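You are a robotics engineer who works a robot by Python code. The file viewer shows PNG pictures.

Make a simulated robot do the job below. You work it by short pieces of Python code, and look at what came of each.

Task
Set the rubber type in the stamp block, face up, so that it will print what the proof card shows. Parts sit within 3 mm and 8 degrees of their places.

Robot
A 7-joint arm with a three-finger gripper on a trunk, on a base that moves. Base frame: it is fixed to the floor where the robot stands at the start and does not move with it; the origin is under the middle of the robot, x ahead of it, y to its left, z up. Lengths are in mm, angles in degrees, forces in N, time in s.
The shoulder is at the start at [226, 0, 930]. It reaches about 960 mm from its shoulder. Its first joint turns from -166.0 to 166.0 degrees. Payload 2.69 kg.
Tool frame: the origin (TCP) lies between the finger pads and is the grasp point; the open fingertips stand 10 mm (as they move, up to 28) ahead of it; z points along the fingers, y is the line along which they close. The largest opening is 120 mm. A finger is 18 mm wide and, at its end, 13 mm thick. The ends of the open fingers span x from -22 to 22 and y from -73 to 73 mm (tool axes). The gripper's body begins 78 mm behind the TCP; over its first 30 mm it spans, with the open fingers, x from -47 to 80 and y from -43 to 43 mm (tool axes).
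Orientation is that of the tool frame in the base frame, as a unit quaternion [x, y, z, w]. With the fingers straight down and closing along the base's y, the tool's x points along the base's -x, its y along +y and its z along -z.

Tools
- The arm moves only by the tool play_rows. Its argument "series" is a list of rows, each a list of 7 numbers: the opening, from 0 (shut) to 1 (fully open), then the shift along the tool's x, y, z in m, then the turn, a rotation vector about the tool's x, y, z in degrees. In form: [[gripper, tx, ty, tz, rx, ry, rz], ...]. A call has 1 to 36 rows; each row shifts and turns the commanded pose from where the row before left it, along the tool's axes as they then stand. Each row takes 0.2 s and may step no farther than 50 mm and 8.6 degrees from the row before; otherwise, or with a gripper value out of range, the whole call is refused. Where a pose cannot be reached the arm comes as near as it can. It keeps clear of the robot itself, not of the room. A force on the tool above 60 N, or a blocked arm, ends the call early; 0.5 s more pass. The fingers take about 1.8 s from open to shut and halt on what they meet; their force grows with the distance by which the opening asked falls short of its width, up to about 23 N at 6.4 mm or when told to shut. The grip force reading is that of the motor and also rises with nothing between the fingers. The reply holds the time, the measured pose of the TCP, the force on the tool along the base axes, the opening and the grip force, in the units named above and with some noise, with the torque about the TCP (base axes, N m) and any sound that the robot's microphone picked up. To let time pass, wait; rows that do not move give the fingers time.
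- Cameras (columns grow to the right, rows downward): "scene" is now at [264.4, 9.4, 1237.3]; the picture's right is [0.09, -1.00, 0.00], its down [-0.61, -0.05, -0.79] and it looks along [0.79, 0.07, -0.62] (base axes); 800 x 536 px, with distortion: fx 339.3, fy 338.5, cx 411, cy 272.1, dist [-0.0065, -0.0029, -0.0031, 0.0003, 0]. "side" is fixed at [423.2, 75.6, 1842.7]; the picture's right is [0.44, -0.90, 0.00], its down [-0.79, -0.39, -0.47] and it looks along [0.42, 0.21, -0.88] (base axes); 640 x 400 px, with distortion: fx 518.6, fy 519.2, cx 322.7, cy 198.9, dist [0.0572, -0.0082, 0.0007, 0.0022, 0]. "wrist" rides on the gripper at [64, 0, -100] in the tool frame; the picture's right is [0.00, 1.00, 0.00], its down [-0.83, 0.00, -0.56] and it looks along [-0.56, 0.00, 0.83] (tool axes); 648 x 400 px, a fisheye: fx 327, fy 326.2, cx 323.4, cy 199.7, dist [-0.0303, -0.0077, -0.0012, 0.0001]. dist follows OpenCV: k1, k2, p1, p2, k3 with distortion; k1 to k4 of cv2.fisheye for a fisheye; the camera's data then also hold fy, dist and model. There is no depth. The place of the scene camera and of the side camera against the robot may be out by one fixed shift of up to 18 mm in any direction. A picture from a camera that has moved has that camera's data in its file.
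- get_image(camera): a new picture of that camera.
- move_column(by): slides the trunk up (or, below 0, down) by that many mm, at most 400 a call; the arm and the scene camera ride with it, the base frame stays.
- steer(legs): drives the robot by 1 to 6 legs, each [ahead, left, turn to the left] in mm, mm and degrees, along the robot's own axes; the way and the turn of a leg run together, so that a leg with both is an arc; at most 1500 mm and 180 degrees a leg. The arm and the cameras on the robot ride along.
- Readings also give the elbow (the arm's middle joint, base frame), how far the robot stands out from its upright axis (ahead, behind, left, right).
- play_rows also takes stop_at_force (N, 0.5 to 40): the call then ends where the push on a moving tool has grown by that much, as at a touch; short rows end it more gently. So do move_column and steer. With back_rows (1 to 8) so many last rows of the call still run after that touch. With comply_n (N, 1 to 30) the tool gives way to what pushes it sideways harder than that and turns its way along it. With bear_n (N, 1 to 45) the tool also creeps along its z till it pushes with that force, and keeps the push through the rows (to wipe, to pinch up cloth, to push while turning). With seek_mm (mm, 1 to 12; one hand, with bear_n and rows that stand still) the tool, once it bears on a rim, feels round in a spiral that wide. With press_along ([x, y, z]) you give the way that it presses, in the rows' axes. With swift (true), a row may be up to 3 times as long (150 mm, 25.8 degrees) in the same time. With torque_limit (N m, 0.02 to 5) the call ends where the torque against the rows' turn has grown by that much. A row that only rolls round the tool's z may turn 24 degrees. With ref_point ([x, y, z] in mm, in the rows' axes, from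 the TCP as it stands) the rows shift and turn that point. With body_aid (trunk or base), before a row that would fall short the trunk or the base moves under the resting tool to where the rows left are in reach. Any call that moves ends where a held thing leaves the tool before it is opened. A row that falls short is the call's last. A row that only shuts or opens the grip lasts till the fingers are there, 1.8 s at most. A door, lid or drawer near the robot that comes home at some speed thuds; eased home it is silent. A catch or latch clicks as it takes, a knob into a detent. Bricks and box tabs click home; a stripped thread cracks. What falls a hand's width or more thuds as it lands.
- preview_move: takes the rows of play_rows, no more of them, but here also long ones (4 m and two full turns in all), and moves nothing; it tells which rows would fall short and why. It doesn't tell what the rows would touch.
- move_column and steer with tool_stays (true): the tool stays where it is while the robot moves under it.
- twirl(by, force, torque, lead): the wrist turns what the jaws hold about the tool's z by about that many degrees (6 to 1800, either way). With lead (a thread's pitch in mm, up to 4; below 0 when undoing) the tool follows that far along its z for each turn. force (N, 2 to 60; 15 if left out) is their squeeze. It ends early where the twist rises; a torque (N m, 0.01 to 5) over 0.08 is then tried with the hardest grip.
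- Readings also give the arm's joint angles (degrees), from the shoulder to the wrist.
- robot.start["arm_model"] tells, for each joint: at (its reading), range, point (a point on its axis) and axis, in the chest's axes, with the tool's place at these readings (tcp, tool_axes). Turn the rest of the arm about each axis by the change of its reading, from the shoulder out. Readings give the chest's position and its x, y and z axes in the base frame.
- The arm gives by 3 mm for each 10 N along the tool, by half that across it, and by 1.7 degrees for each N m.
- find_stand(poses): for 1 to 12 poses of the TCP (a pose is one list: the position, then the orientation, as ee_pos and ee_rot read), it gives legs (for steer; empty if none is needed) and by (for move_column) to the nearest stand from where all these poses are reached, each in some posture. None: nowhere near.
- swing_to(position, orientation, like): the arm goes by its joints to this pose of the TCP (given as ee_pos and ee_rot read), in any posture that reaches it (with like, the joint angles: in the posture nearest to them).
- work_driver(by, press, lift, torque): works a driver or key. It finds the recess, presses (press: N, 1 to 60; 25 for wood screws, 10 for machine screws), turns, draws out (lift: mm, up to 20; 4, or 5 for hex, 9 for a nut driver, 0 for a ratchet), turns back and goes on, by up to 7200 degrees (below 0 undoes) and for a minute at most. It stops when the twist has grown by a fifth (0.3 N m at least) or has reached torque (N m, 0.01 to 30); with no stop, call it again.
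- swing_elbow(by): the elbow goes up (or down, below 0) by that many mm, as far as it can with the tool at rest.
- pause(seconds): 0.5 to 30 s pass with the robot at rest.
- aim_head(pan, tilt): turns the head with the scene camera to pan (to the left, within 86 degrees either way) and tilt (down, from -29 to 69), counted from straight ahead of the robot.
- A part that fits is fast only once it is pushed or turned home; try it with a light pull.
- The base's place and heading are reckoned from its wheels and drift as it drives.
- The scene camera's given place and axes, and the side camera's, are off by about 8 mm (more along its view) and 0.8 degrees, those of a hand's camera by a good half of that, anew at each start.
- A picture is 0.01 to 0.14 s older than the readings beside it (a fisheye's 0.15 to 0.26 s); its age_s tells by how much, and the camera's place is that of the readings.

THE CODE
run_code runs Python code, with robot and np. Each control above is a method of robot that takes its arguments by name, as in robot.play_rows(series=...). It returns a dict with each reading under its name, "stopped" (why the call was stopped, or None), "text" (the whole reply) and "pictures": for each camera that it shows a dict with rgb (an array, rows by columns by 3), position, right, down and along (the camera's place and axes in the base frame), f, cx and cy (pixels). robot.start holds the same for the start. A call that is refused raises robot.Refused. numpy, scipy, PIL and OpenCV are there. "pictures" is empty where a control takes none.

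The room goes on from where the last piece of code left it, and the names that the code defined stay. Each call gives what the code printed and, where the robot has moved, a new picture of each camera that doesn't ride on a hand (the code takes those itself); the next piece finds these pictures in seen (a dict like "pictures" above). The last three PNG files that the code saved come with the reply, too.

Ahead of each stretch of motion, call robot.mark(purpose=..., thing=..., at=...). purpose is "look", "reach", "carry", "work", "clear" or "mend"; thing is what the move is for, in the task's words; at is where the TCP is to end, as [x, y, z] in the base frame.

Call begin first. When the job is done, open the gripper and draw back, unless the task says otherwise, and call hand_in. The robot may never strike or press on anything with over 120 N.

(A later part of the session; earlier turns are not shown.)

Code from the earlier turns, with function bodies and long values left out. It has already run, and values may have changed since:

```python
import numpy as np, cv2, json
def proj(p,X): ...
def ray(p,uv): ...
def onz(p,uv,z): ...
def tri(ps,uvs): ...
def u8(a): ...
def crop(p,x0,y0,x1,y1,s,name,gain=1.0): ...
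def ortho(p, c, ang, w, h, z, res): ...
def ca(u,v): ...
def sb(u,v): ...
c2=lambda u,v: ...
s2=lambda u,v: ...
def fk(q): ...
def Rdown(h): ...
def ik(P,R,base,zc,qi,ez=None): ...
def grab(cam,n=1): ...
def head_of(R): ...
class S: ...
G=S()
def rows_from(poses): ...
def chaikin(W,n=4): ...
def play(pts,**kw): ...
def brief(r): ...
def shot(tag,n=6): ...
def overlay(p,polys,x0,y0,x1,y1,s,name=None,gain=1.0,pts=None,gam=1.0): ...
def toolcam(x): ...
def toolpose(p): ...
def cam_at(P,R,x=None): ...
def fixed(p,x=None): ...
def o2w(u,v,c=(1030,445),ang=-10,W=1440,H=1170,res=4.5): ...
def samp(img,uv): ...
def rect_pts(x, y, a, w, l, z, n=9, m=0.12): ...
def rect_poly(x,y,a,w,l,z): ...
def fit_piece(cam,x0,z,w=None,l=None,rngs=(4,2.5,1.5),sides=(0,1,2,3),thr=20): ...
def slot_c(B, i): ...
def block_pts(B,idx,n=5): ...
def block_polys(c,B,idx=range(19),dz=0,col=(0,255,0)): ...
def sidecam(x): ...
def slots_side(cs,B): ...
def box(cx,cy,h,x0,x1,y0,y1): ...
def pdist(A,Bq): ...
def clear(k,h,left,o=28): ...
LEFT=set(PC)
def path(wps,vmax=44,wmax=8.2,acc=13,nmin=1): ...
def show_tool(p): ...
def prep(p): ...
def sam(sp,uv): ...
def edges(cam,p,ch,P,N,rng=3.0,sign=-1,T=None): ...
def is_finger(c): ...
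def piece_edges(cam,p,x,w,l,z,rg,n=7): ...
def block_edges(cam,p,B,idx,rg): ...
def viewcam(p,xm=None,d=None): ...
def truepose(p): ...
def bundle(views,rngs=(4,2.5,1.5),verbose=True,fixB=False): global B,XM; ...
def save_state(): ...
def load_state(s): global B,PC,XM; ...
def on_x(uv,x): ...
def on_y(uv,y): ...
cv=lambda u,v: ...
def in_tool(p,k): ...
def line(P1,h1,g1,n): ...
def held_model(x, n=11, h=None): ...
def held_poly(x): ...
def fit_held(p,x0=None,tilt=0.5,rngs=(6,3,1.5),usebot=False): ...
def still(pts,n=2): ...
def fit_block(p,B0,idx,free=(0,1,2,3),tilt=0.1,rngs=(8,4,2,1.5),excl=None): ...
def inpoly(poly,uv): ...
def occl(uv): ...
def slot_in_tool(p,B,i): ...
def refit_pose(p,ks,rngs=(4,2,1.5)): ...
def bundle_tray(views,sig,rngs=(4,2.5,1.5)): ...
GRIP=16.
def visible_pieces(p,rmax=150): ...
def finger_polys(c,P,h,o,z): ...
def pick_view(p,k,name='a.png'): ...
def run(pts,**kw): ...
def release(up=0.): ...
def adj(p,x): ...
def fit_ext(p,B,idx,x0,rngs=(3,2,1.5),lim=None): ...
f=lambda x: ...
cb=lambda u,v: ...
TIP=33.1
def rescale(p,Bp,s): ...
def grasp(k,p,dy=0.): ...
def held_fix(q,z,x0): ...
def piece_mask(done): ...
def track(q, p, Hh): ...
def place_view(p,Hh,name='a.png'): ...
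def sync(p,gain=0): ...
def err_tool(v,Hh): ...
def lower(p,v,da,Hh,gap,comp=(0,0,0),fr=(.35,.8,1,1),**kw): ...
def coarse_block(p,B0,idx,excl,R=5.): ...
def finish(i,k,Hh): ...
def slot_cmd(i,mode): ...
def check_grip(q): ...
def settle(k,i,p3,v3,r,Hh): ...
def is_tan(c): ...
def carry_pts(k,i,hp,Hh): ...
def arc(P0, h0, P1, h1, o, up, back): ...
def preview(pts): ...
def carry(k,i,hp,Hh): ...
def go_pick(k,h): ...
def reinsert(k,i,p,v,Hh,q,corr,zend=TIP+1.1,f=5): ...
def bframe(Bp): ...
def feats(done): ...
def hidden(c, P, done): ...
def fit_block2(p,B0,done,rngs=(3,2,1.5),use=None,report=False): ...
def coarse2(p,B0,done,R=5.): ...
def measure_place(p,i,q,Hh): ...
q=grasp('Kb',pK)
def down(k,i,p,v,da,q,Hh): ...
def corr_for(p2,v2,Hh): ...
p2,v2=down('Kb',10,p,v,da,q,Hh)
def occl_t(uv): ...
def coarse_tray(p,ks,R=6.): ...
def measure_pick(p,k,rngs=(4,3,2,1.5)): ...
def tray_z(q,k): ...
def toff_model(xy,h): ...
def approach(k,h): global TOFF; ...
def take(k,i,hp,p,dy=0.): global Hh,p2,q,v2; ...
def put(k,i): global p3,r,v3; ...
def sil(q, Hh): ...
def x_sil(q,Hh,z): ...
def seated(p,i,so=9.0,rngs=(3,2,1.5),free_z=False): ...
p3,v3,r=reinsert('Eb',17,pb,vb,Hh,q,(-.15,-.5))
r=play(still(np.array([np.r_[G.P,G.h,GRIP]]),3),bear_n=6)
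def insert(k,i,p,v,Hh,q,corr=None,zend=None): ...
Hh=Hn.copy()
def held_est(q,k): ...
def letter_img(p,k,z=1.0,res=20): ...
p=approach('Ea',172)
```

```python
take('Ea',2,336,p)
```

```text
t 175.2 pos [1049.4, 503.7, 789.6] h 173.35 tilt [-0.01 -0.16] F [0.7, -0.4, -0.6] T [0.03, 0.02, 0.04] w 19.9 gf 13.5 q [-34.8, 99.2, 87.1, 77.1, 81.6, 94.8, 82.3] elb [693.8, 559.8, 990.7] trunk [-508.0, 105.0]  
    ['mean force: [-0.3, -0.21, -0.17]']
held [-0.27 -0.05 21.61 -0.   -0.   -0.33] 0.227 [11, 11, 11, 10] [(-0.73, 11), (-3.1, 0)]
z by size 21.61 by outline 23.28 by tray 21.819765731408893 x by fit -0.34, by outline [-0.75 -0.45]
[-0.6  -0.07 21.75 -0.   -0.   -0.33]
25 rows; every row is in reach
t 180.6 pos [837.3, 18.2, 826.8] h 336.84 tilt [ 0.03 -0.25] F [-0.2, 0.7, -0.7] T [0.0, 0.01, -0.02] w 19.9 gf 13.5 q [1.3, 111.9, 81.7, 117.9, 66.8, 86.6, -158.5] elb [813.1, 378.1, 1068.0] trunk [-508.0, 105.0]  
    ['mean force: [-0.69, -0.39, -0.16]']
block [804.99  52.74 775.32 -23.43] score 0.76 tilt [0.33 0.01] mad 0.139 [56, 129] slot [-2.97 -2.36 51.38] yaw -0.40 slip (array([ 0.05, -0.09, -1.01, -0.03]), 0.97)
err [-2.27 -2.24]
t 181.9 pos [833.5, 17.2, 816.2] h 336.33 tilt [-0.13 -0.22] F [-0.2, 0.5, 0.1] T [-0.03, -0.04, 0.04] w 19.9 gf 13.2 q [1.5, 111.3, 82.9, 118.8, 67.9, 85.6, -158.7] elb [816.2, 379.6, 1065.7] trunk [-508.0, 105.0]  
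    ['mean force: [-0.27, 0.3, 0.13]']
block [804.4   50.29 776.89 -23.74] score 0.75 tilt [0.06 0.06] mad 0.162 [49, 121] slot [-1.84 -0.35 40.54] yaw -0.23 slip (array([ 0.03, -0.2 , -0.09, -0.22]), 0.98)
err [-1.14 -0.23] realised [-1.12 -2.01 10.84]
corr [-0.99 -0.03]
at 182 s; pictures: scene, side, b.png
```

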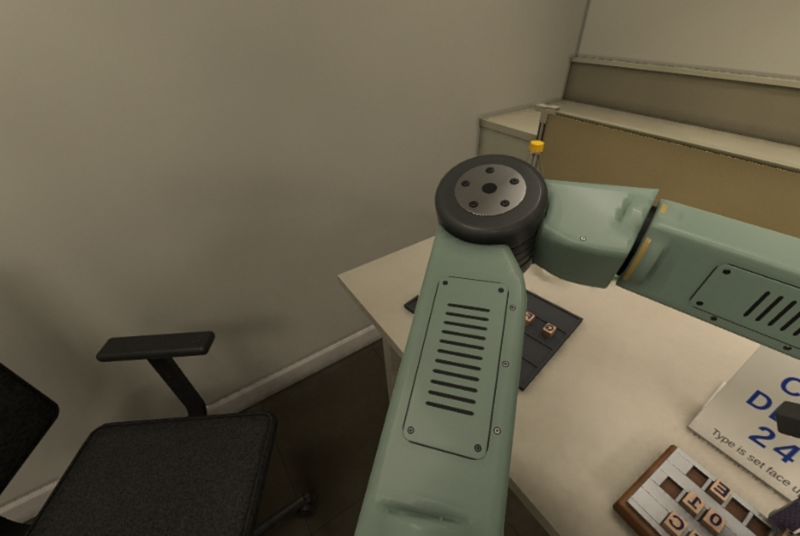

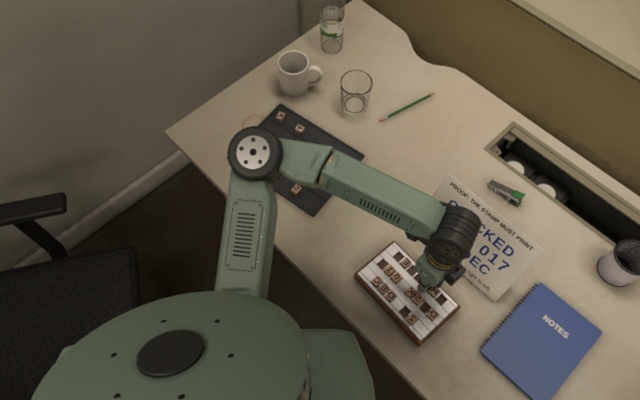

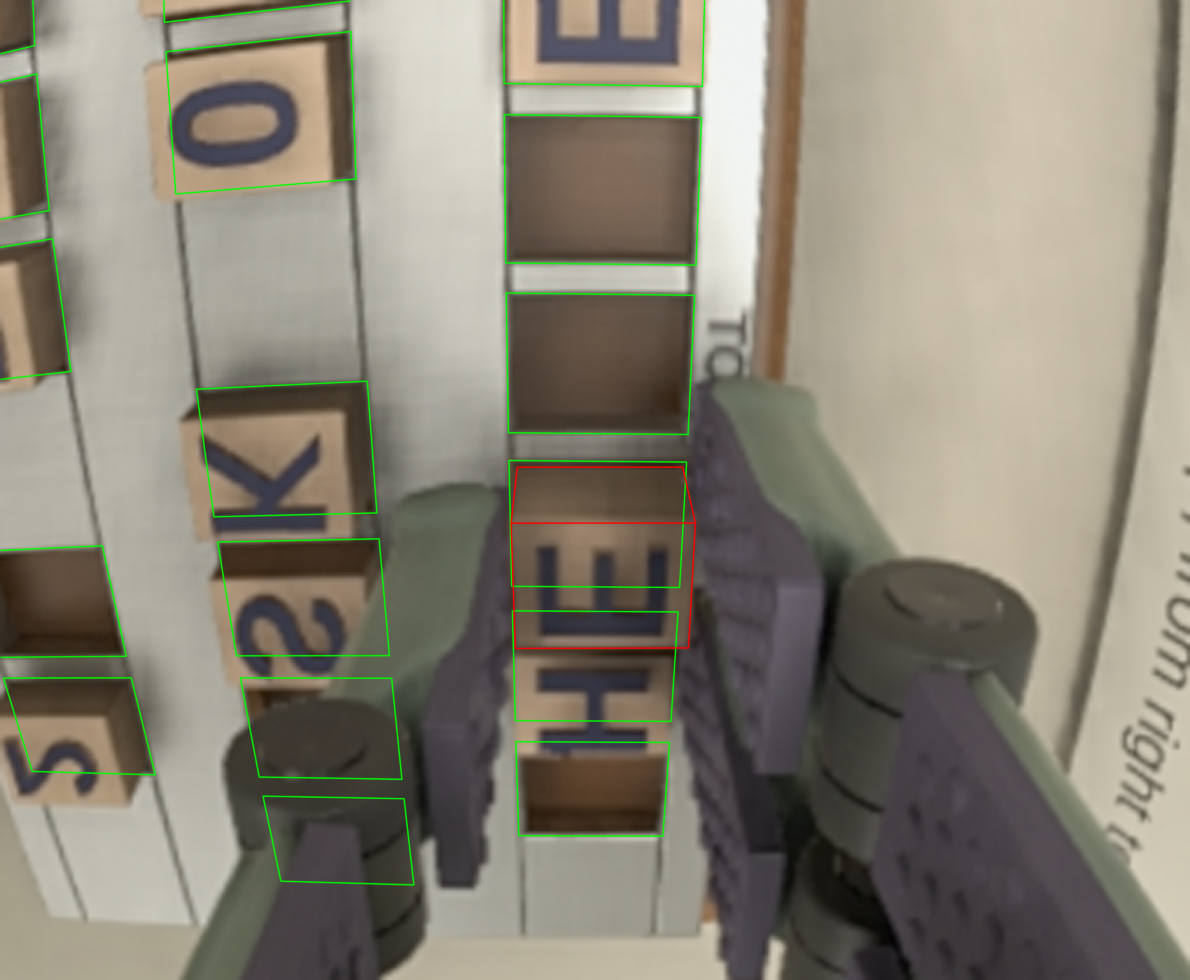

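```python
print([j['range'] for j in robot.start['arm_model']['joints']] if 'joints' in robot.start['arm_model'] else robot.start['arm_model'])
c=slot_cmd(15,1);print(c)
pts=arc(G.P,G.h,c+[0,0,34],336.8,GRIP,60,np.array([0,0,40.]));print(preview(pts))
pts=arc(G.P,G.h,c+[0,0,34],339.8,GRIP,60,np.array([0,0,40.]));print(preview(pts))
print(clear('4',267,LEFT,25),clear('Cb',234,LEFT,25))
```

```text
{'at': [-3.78, 104.12, 49.84, 119.85, 54.81, 114.89, 50.75], 'range': [[-164.0, 164.0], [-66.0, 124.0], [-147.0, 147.0], [2.0, 147.0], [-164.0, 164.0], [-115.0, 115.0], [-172.0, 172.0]], 'point': [[100.0, 0.0, 100.0], [100.0, 0.0, 0.0], [204.5, 6.9, 26.3], [444.6, -4.2, 109.9], [406.2, -96.7, 176.8], [265.7, -268.7, 279.9], [265.7, -268.7, 209.9]], 'axis': [[0.0, 0.0, -1.0], [0.066, -0.9978, 0.0], [0.9677, 0.064, 0.244], [0.2286, -0.6312, -0.7412], [-0.574, -0.7023, 0.421], [0.7743, -0.6328, 0.0002], [0.0, -0.0003, -1.0]], 'slides': [False, False, False, False, False, False, False], 'tcp': [265.7, -268.7, 44.5], 'tool_axes': [[-1.0, 0.0002, 0.0], [0.0002, 1.0, -0.0003], [0.0, -0.0003, -1.0]]}
[757.77666006  37.40492721 776.90060625]
every row is in reach
every row is in reach
[] [(np.float64(2.0), 'R')]
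at 182 s; pictures: scene, side
```

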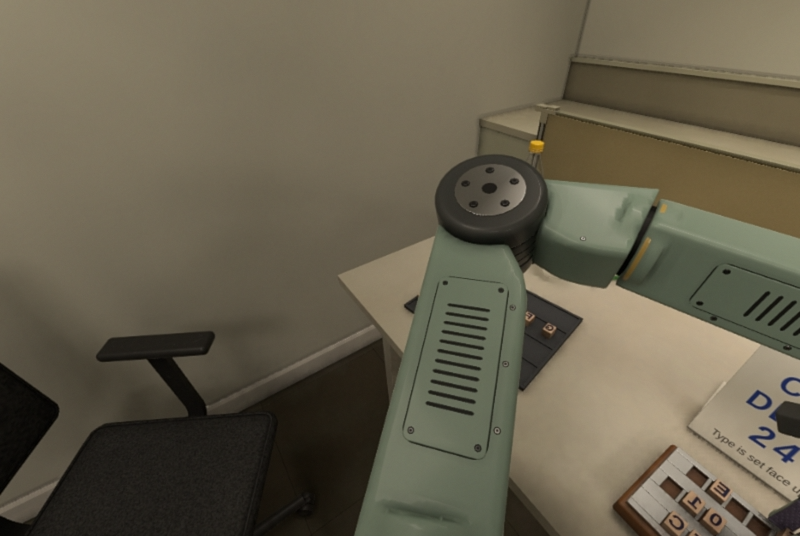

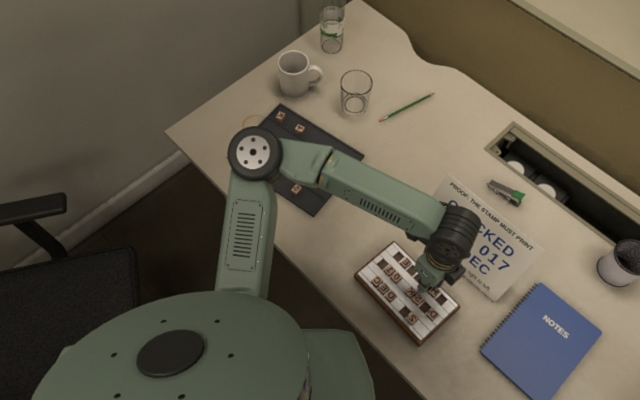

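```python
put('Ea',2)
p=approach('4',267)
```

```text
t 183.5 pos [833.4, 15.8, 808.7] h 336.33 tilt [-0.19 -0.13] F [-0.3, -0.3, -0.5] T [0.01, -0.03, 0.0] w 19.9 gf 13.5 q [1.8, 111.0, 83.7, 119.1, 68.6, 85.0, -159.0] elb [816.1, 376.4, 1062.4] trunk [-508.0, 105.0]  
    ['mean force: [0.23, -0.06, -0.31]']
block [805.14  51.45 776.52 -23.45] score 0.75 tilt [0.22 0.16] mad 0.146 [50, 120] slot [-0.2  -0.35 32.78] yaw 0.03 slip (array([ 0.05, -0.25, -0.48, -0.06]), 0.98)
err [ 0.5  -0.24] realised [-1.64  0.    7.77] cmd [-0.99 -0.03  6.34] depth in slot 5.0
t 184.1 pos [833.4, 15.8, 808.8] h 336.33 tilt [-0.13 -0.22] F [-0.2, 0.0, -0.2] T [0.01, -0.01, -0.05] w 24.4 gf 0.0 q [1.8, 111.0, 83.7, 119.1, 68.6, 85.0, -159.0] elb [816.1, 376.4, 1062.4] trunk [-508.0, 105.0]  
    ['mean force: [0.06, 0.1, -0.11]']
17 rows; every row is in reach
t 188.0 pos [1083.2, 446.5, 805.4] h 267.82 tilt [-0.11  0.  ] F [0.2, -0.5, 0.6] T [-0.02, 0.02, -0.02] w 24.4 gf 0.0 q [-26.4, 98.3, 83.8, 72.9, 83.8, 98.4, -16.6] elb [736.1, 528.4, 990.0] trunk [-508.0, 105.0]  
    ['mean force: [0.37, -0.4, 0.08]']
4 in tool [ 0.34  1.37 37.73] yaw -0.53 edges [9, 9, 9, 9] mad 0.11 score 0.64 d [ 3.08  2.95 -0.58  0.02 -0.04 -0.05] seen ['4', 'Ka', 'F'] moved {}
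toff [-1.3  -4.33]
room []
at 188 s; pictures: scene, side, b.png, a.png
```

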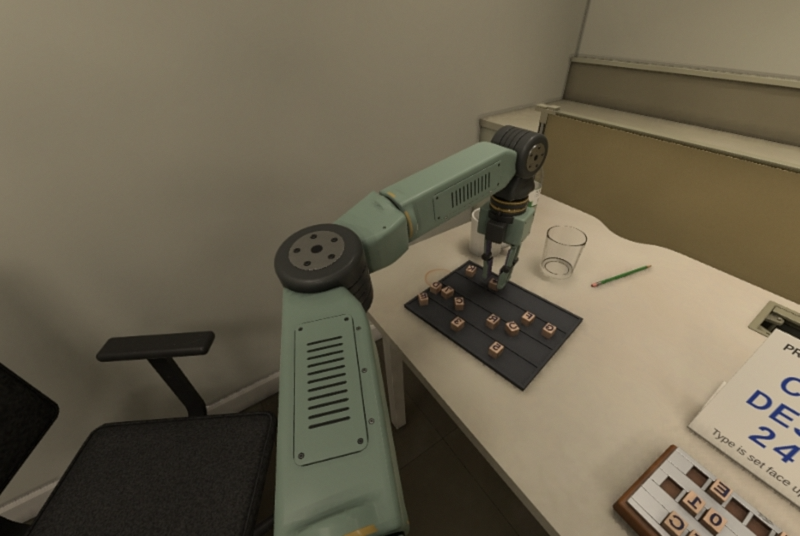

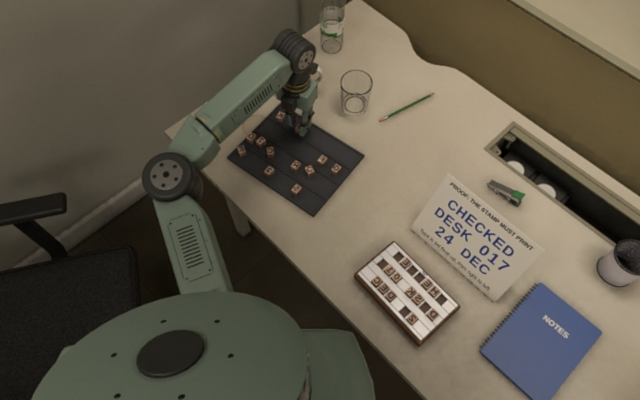

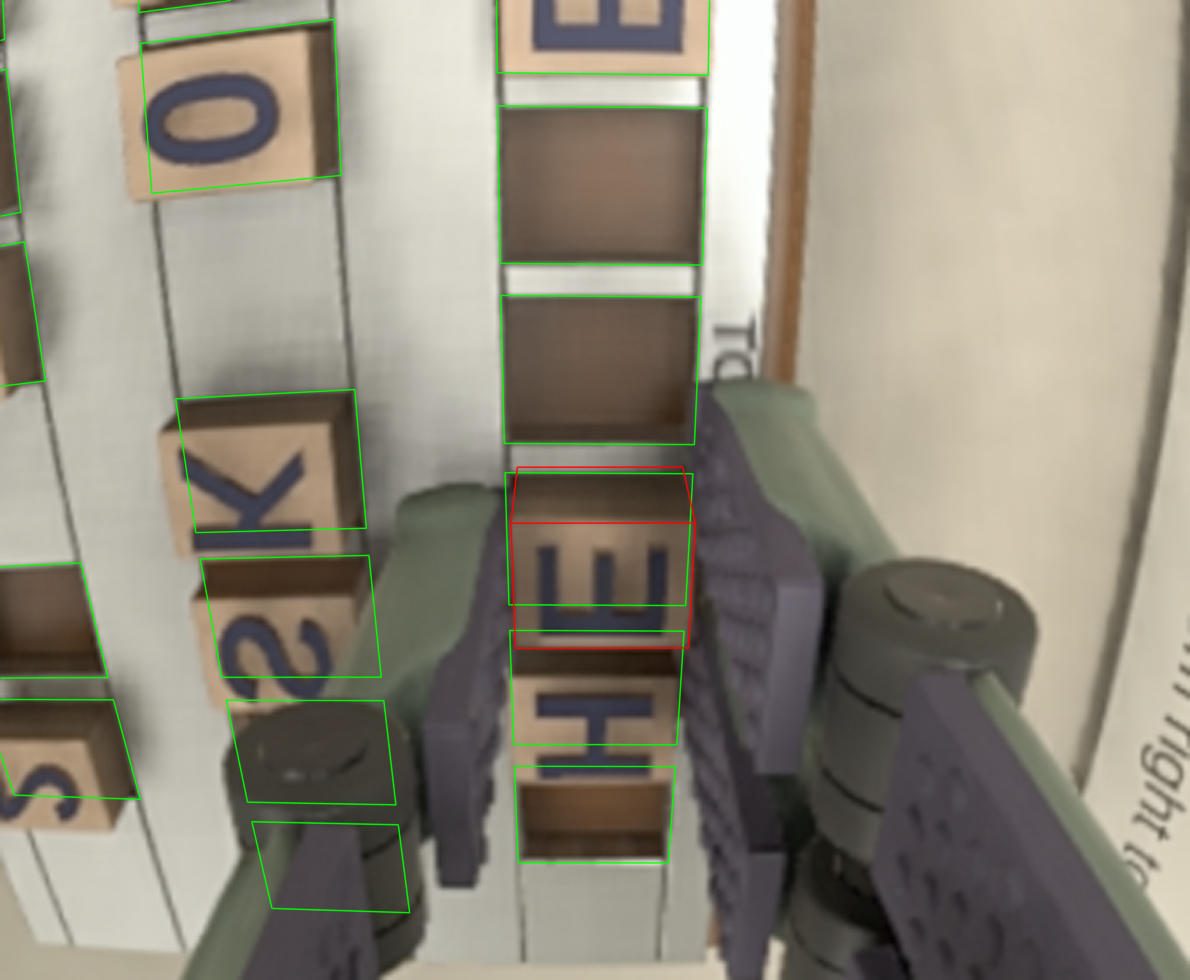

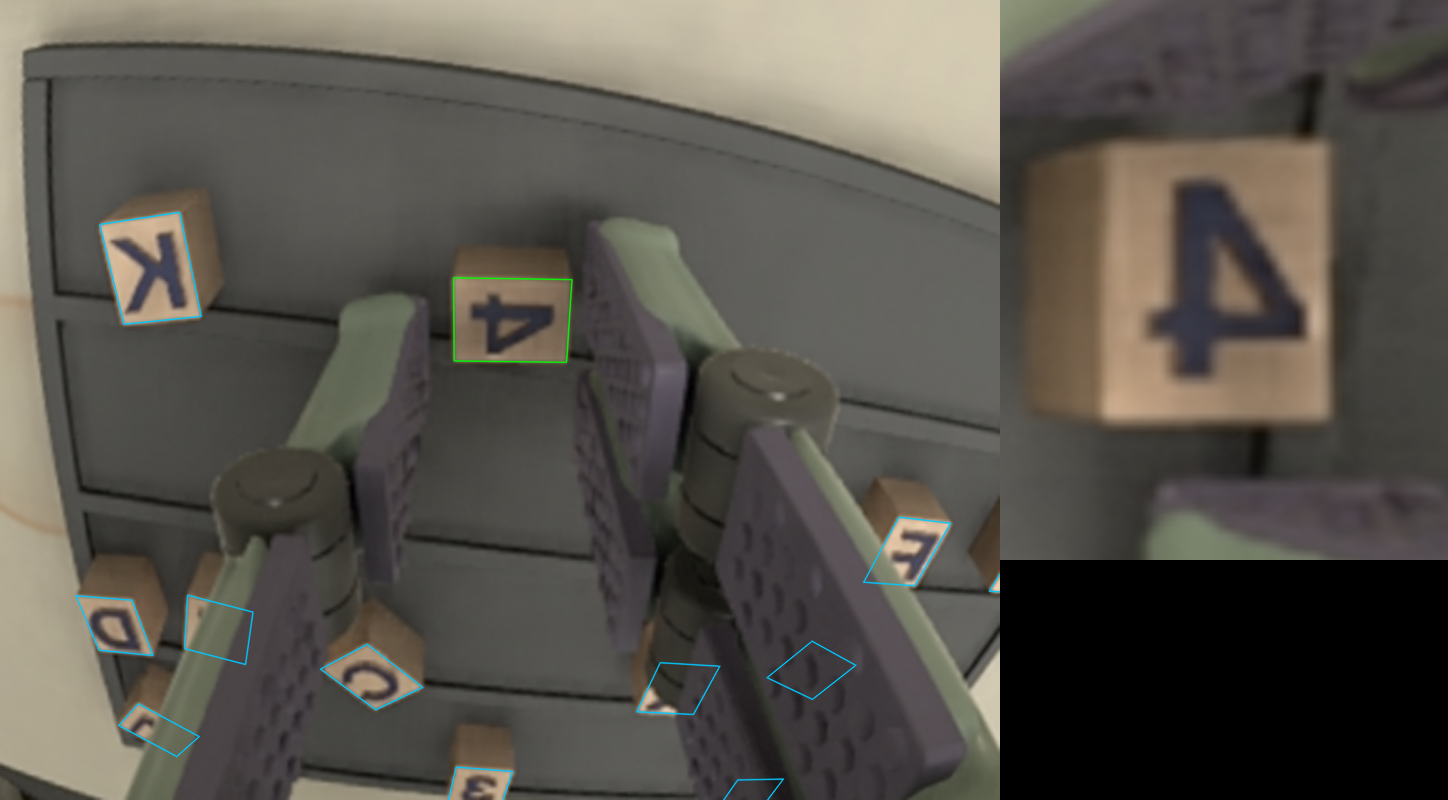

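```python
take('4',15,336,p)
```

```text
t 189.9 pos [1083.8, 446.0, 791.2] h 267.36 tilt [ 0. -0.] F [0.3, -0.3, 1.1] T [-0.05, -0.01, 0.01] w 20.2 gf 13.3 q [-26.7, 97.2, 84.6, 73.9, 84.5, 97.2, -16.7] elb [735.3, 528.4, 977.2] trunk [-508.0, 105.0]  
    ['mean force: [0.27, -0.33, 0.16]']
held [-0.1   0.04 23.51 -0.   -0.   -0.62] 0.141 [11, 11, 11, 11] [(-0.19, 5), (1.66, 1)]
z by size 23.51 by outline 24.32 by tray None x by fit -0.23, by outline [-0.39 -0.29]
[-0.34 -0.02 23.76 -0.   -0.   -0.62]
17 rows; every row is in reach
t 193.8 pos [762.0, 37.3, 827.3] h 336.84 tilt [-0.06  0.1 ] F [0.8, 0.6, 0.1] T [0.04, 0.01, 0.01] w 20.2 gf 13.6 q [-2.5, 113.5, 76.3, 130.4, 63.4, 84.6, -167.8] elb [800.8, 394.4, 1084.3] trunk [-508.0, 105.0]  
    ['mean force: [0.29, -0.08, -0.05]']
block [806.04  51.92 775.63 -23.42] score 0.75 tilt [-0.09  0.08] mad 0.14 [41, 92] slot [-3.4  -2.95 52.69] yaw -0.36 slip (array([ 0.01, -0.09, -0.15,  0.01]), 0.98)
err [-2.96 -2.87]
t 195.3 pos [759.5, 36.6, 819.6] h 336.84 tilt [-0.06  0.1 ] F [-0.2, 0.0, 0.0] T [0.02, -0.02, 0.03] w 20.2 gf 13.2 q [-2.0, 113.4, 77.7, 131.4, 64.5, 83.4, -168.7] elb [800.6, 396.7, 1080.5] trunk [-508.0, 105.0]  
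    ['mean force: [0.3, 0.38, 0.15]']
block [807.43  50.71 774.84 -23.54] score 0.73 tilt [ 0.02 -0.01] mad 0.13 [37, 90] slot [-0.26  0.11 42.64] yaw -0.33 slip (array([ 0.05, -0.29, -0.91,  0.01]), 0.98)
err [0.18 0.19] realised [-3.14 -3.06 10.05]
corr [0.33 0.39]
at 195 s; pictures: scene, side, b.png
```

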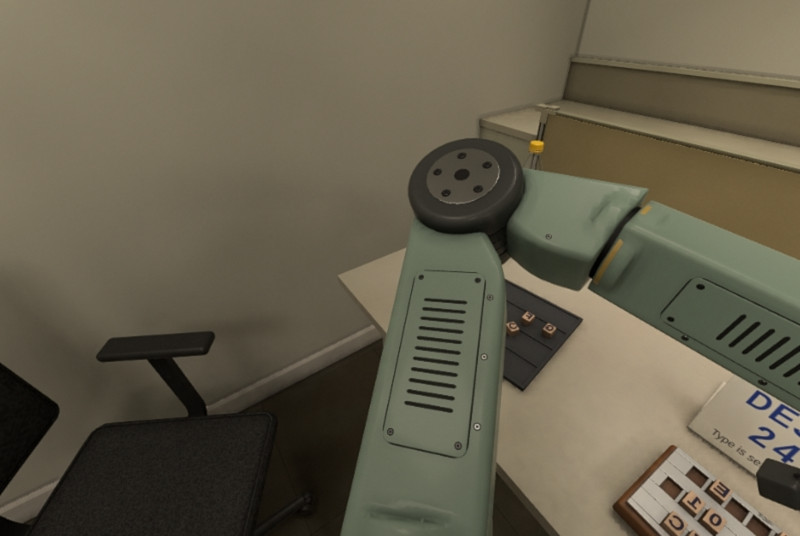

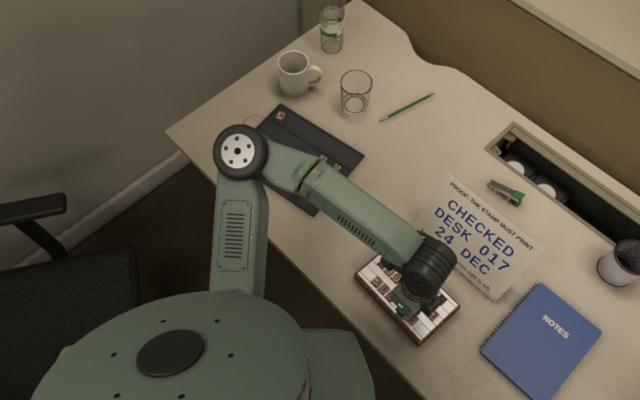

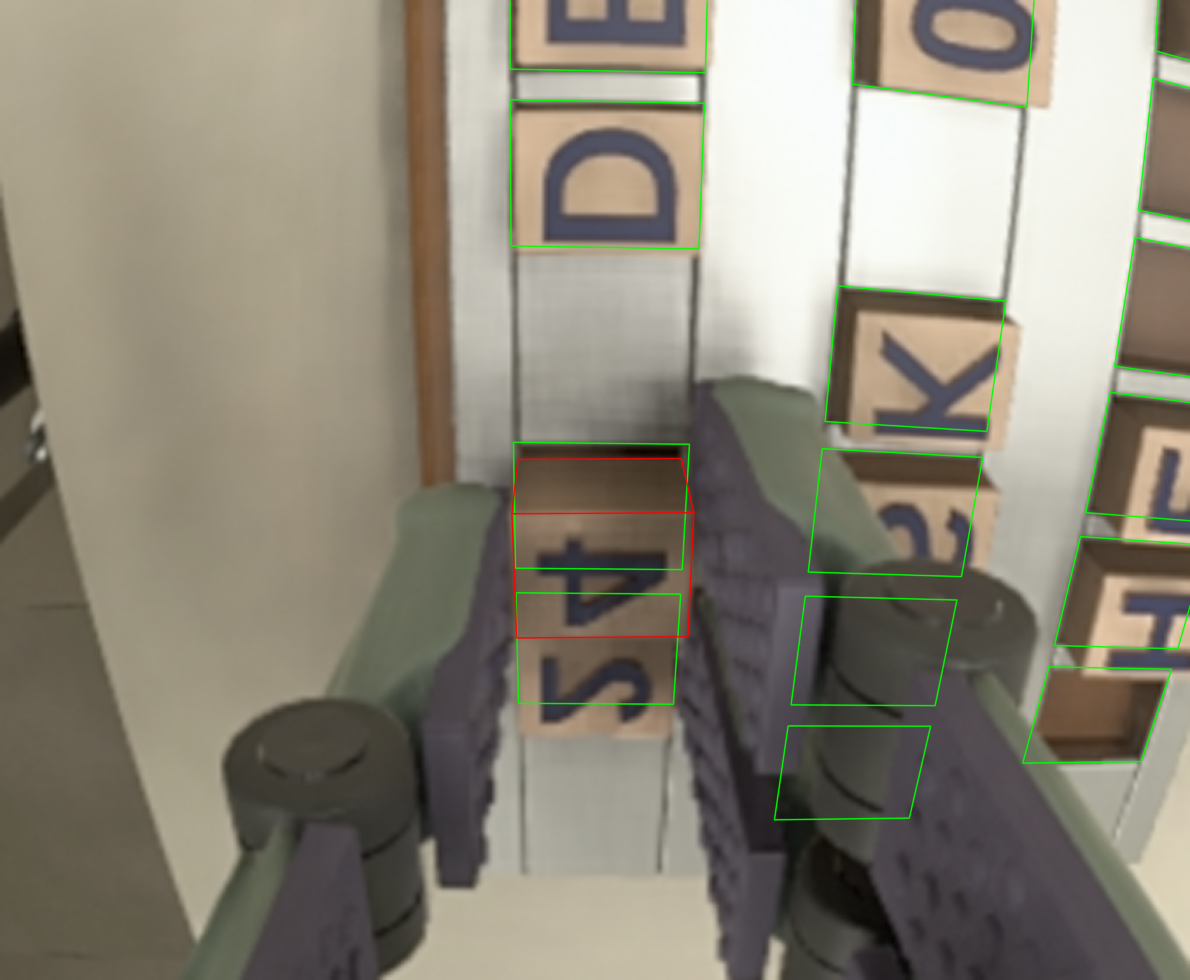

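```python
def put(k,i,bias=(0,0)):
    global p3,v3,r
    p3,v3,r=insert(k,i,p2,v2,Hh,q,corr=corr_for(p2,v2,Hh)+np.array(bias),zend=TIP+1.1);place_view(p3,Hh,'b.png')
    settle(k,i,p3,v3,r,Hh)
put('4',15,(.22,0))
p=approach('Cb',234)
```

```text
t 196.9 pos [760.6, 35.2, 811.6] h 336.59 tilt [-0.22 -0.28] F [-1.4, -1.8, 1.7] T [-0.02, 0.04, -0.01] w 20.2 gf 12.9 q [-1.9, 113.0, 78.7, 131.7, 65.4, 82.7, -168.7] elb [804.5, 397.8, 1077.1] trunk [-508.0, 105.0]  
    ['mean force: [-2.02, -1.48, 1.6]']
block [807.79  51.   775.19 -23.55] score 0.72 tilt [0.05 0.04] mad 0.099 [33, 88] slot [-0.34 -0.62 35.19] yaw -0.29 slip (array([ 0.01, -0.14,  0.25,  0.1 ]), 0.98)
err [ 0.1  -0.54] realised [0.08 0.73 7.45] cmd [0.55 0.39 8.44] depth in slot 4.6
t 197.5 pos [760.0, 37.1, 810.6] h 336.59 tilt [-0.22 -0.28] F [0.6, 0.5, -0.3] T [-0.02, 0.03, -0.03] w 24.6 gf 0.0 q [-1.9, 112.9, 78.9, 131.8, 65.5, 82.6, -168.7] elb [804.5, 397.8, 1077.1] trunk [-508.0, 105.0]  
    ['mean force: [-1.12, -0.34, 0.45]']
18 rows; every row is in reach
t 201.6 pos [986.3, 372.4, 806.5] h 234.36 tilt [-0.14 -0.07] F [-0.2, 0.1, 0.4] T [0.02, 0.0, 0.02] w 24.6 gf 0.0 q [-36.6, 99.8, 81.6, 101.7, 78.6, 96.2, -2.2] elb [679.6, 563.0, 999.0] trunk [-508.0, 105.0]  
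    ['mean force: [0.39, -0.21, -0.36]']
Cb in tool [ 0.08  1.33 38.93] yaw -0.87 edges [9, 6, 9, 9] mad 0.13 score 0.72 d [ 1.04  0.64 -0.83  0.02  0.04 -0.01] seen ['Cb', 'F', 'G'] moved {}
toff [-0.17 -1.93]
room [(np.float64(2.4), 'R')]
at 202 s; pictures: scene, side, b.png, a.png
```

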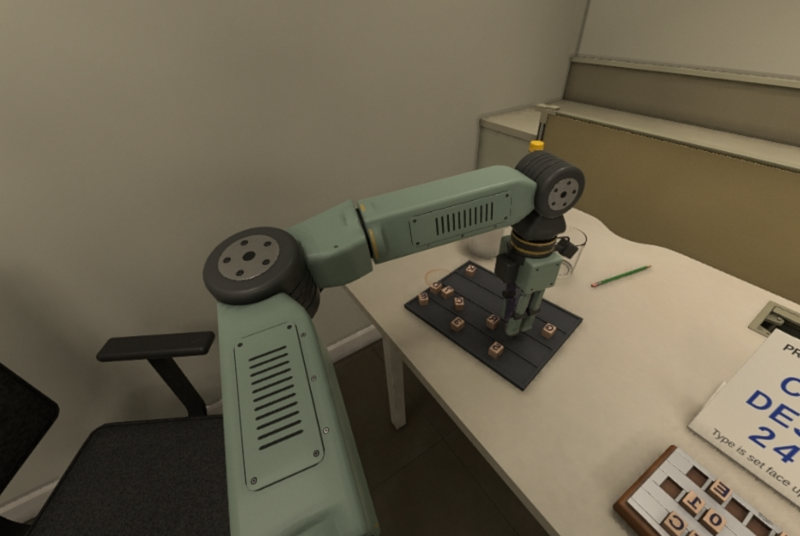

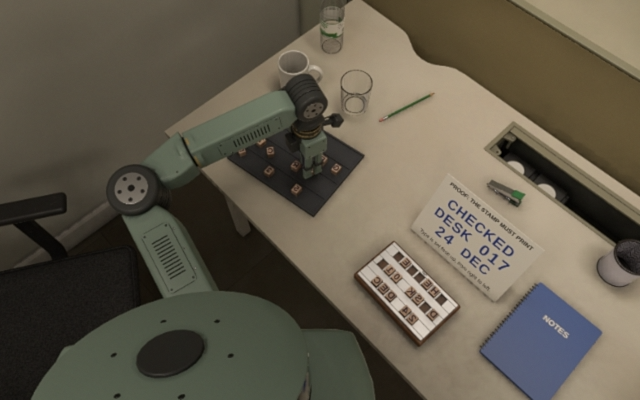

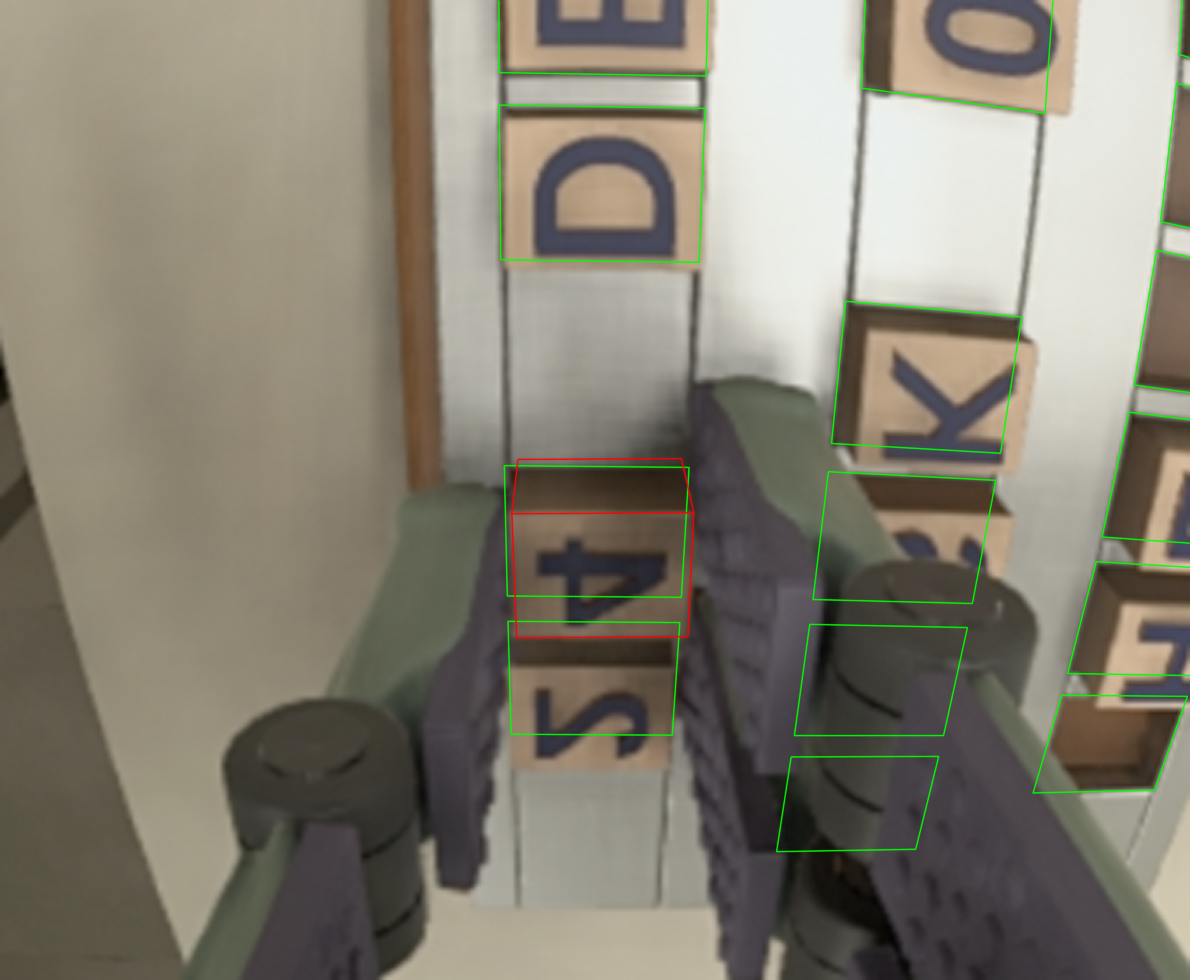

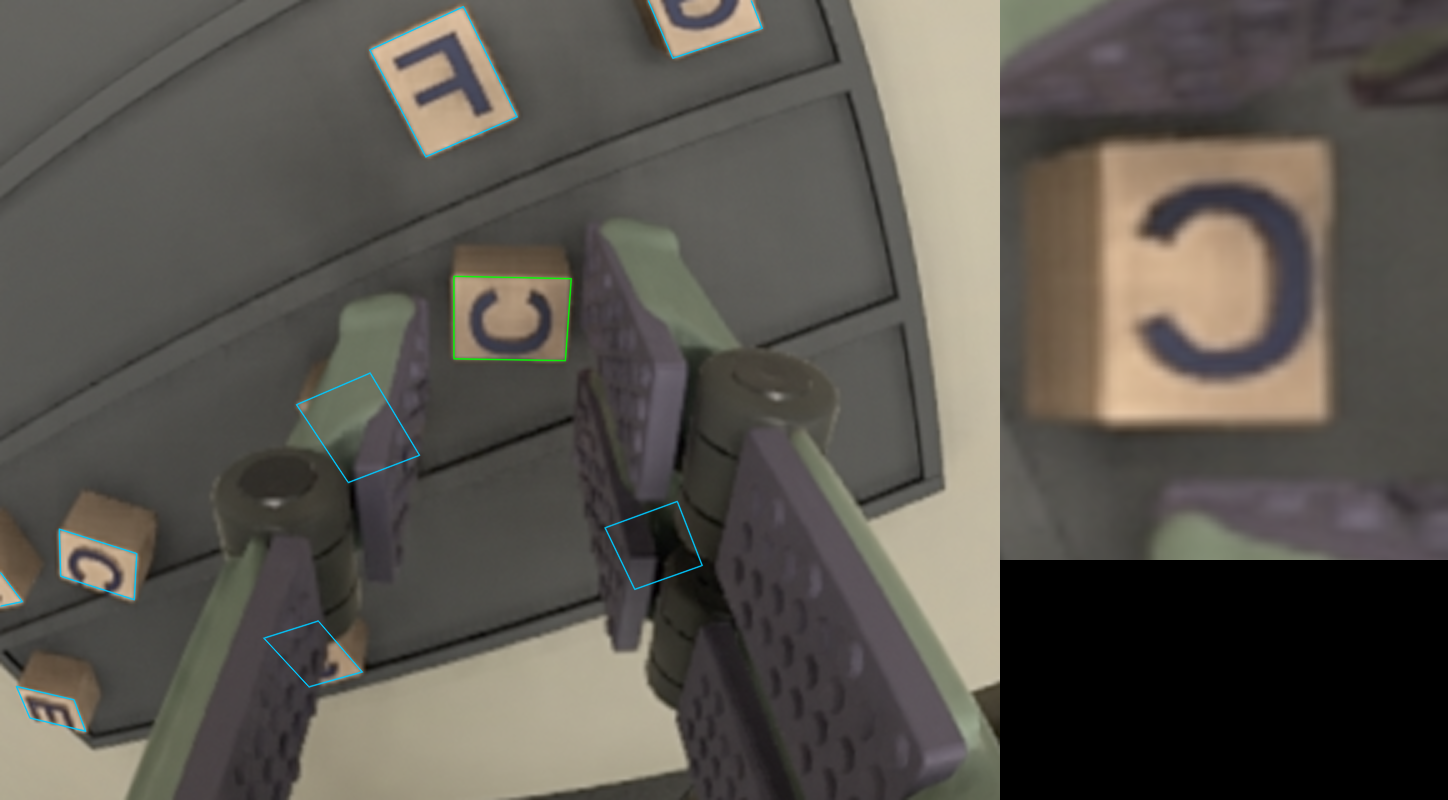

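```python
take('Cb',3,336,p,dy=-.4)
```

```text
t 203.5 pos [984.3, 370.8, 790.3] h 233.28 tilt [0.04 0.11] F [-0.3, 0.5, -1.0] T [0.02, 0.01, 0.01] w 20.0 gf 13.3 q [-36.7, 98.7, 82.9, 102.9, 79.9, 95.0, -1.9] elb [679.7, 565.4, 990.7] trunk [-508.0, 105.0]  
    ['mean force: [-0.32, -0.14, -0.09]']
held [ 0.06 -0.03 23.13 -0.   -0.   -0.6 ] 0.149 [11, 11, 11, 11] [(0.03, 5), (0.14, 2)]
z by size 23.13 by outline 23.75 by tray 22.6844412311749 x by fit 0.22, by outline [0.06 0.24]
[ 0.15 -0.06 22.84 -0.   -0.   -0.6 ]
18 rows; every row is in reach
t 207.6 pos [845.2, 37.6, 828.0] h 336.74 tilt [ 0.03 -0.25] F [-0.1, -0.7, 0.3] T [0.07, -0.02, -0.02] w 20.0 gf 13.1 q [-2.2, 112.1, 81.7, 118.8, 66.7, 86.1, -155.7] elb [801.9, 397.3, 1072.6] trunk [-508.0, 105.0]  
    ['mean force: [-0.19, -0.45, -0.22]']
block [803.8   51.14 775.54 -23.61] score 0.78 tilt [-0.03 -0.01] mad 0.185 [43, 108] slot [-3.59 -2.54 52.28] yaw -0.44 slip (array([-0.06, -0.01,  0.07,  0.01]), 0.99)
err [-3.64 -2.42]
t 209.1 pos [839.6, 34.4, 817.6] h 336.74 tilt [ 0.03 -0.25] F [0.7, 0.5, -0.1] T [-0.04, 0.01, -0.03] w 20.0 gf 13.4 q [-1.7, 111.8, 82.9, 119.8, 67.7, 85.0, -156.7] elb [809.7, 396.4, 1070.0] trunk [-508.0, 105.0]  
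    ['mean force: [0.53, 0.14, -0.01]']
block [804.78  51.78 774.95 -23.64] score 0.80 tilt [-0.03 -0.03] mad 0.161 [36, 100] slot [ 0.17  0.3  41.62] yaw -0.42 slip (array([-0.08, -0.02, -0.01, -0.02]), 0.98)
err [0.12 0.42] realised [-3.76 -2.84 10.66]
corr [0.26 0.62]
at 209 s; pictures: scene, side, b.png
```

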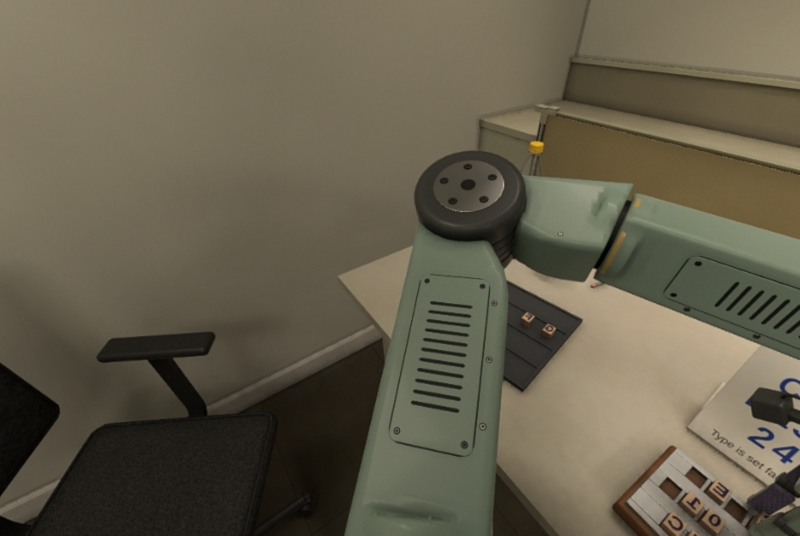

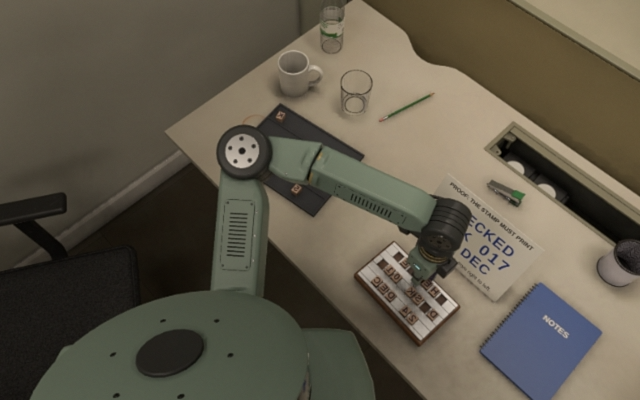

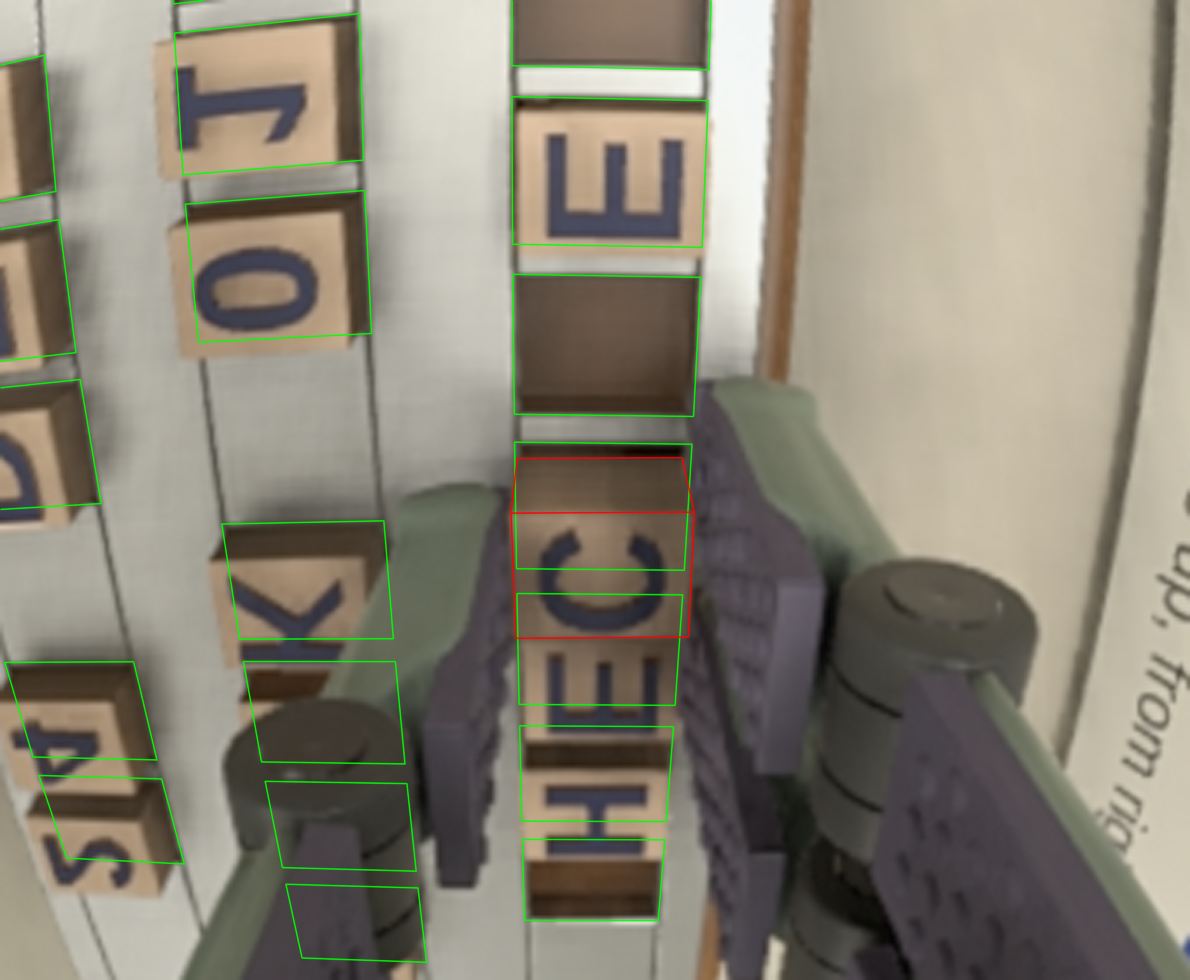

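```python
put('Cb',3,(.28,-.18))
p=approach('Ed',226)
```

```text
t 210.7 pos [841.5, 35.6, 810.0] h 336.74 tilt [-0.03 -0.16] F [0.2, -0.5, 0.4] T [0.01, 0.0, 0.01] w 20.0 gf 12.9 q [-1.6, 111.4, 83.7, 120.0, 68.3, 84.4, -156.8] elb [807.3, 395.4, 1070.2] trunk [-508.0, 105.0]  
    ['mean force: [0.44, -0.11, -0.27]']
block [804.49  50.6  776.28 -23.67] score 0.79 tilt [-0.05  0.07] mad 0.191 [32, 101] slot [-0.21  0.   35.02] yaw -0.45 slip (array([0.  , 0.01, 0.02, 0.01]), 0.98)
err [-0.26  0.12] realised [0.38 0.3  6.61] cmd [0.54 0.44 7.42] depth in slot 3.8
t 211.3 pos [841.5, 35.6, 810.0] h 336.74 tilt [-0.03 -0.16] F [-0.3, -0.5, 0.3] T [-0.02, 0.01, -0.02] w 24.3 gf 0.0 q [-1.6, 111.4, 83.7, 120.0, 68.3, 84.4, -156.8] elb [807.3, 395.4, 1070.2] trunk [-508.0, 105.0]  
    ['mean force: [0.28, 0.09, -0.34]']
19 rows; every row is in reach
t 215.6 pos [963.6, 549.2, 805.2] h 226.57 tilt [-0.04 -0.11] F [0.4, -0.6, -0.1] T [-0.01, -0.01, 0.01] w 24.3 gf 0.0 q [-49.8, 99.2, 83.3, 90.6, 80.5, 96.6, 30.0] elb [610.8, 601.5, 997.0] trunk [-508.0, 105.0]  
    ['mean force: [0.66, 0.37, -0.42]']
Ed in tool [ 1.35 -0.6  38.74] yaw 0.87 edges [9, 9, 9, 9] mad 0.17 score 0.73 d [-0.54  4.74 -0.02 -0.09 -0.01 -0.04] seen ['Ed', '3', '7', 'Db'] moved {}
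toff [ 2.61 -4.48]
room []
at 216 s; pictures: scene, side, b.png, a.png
```

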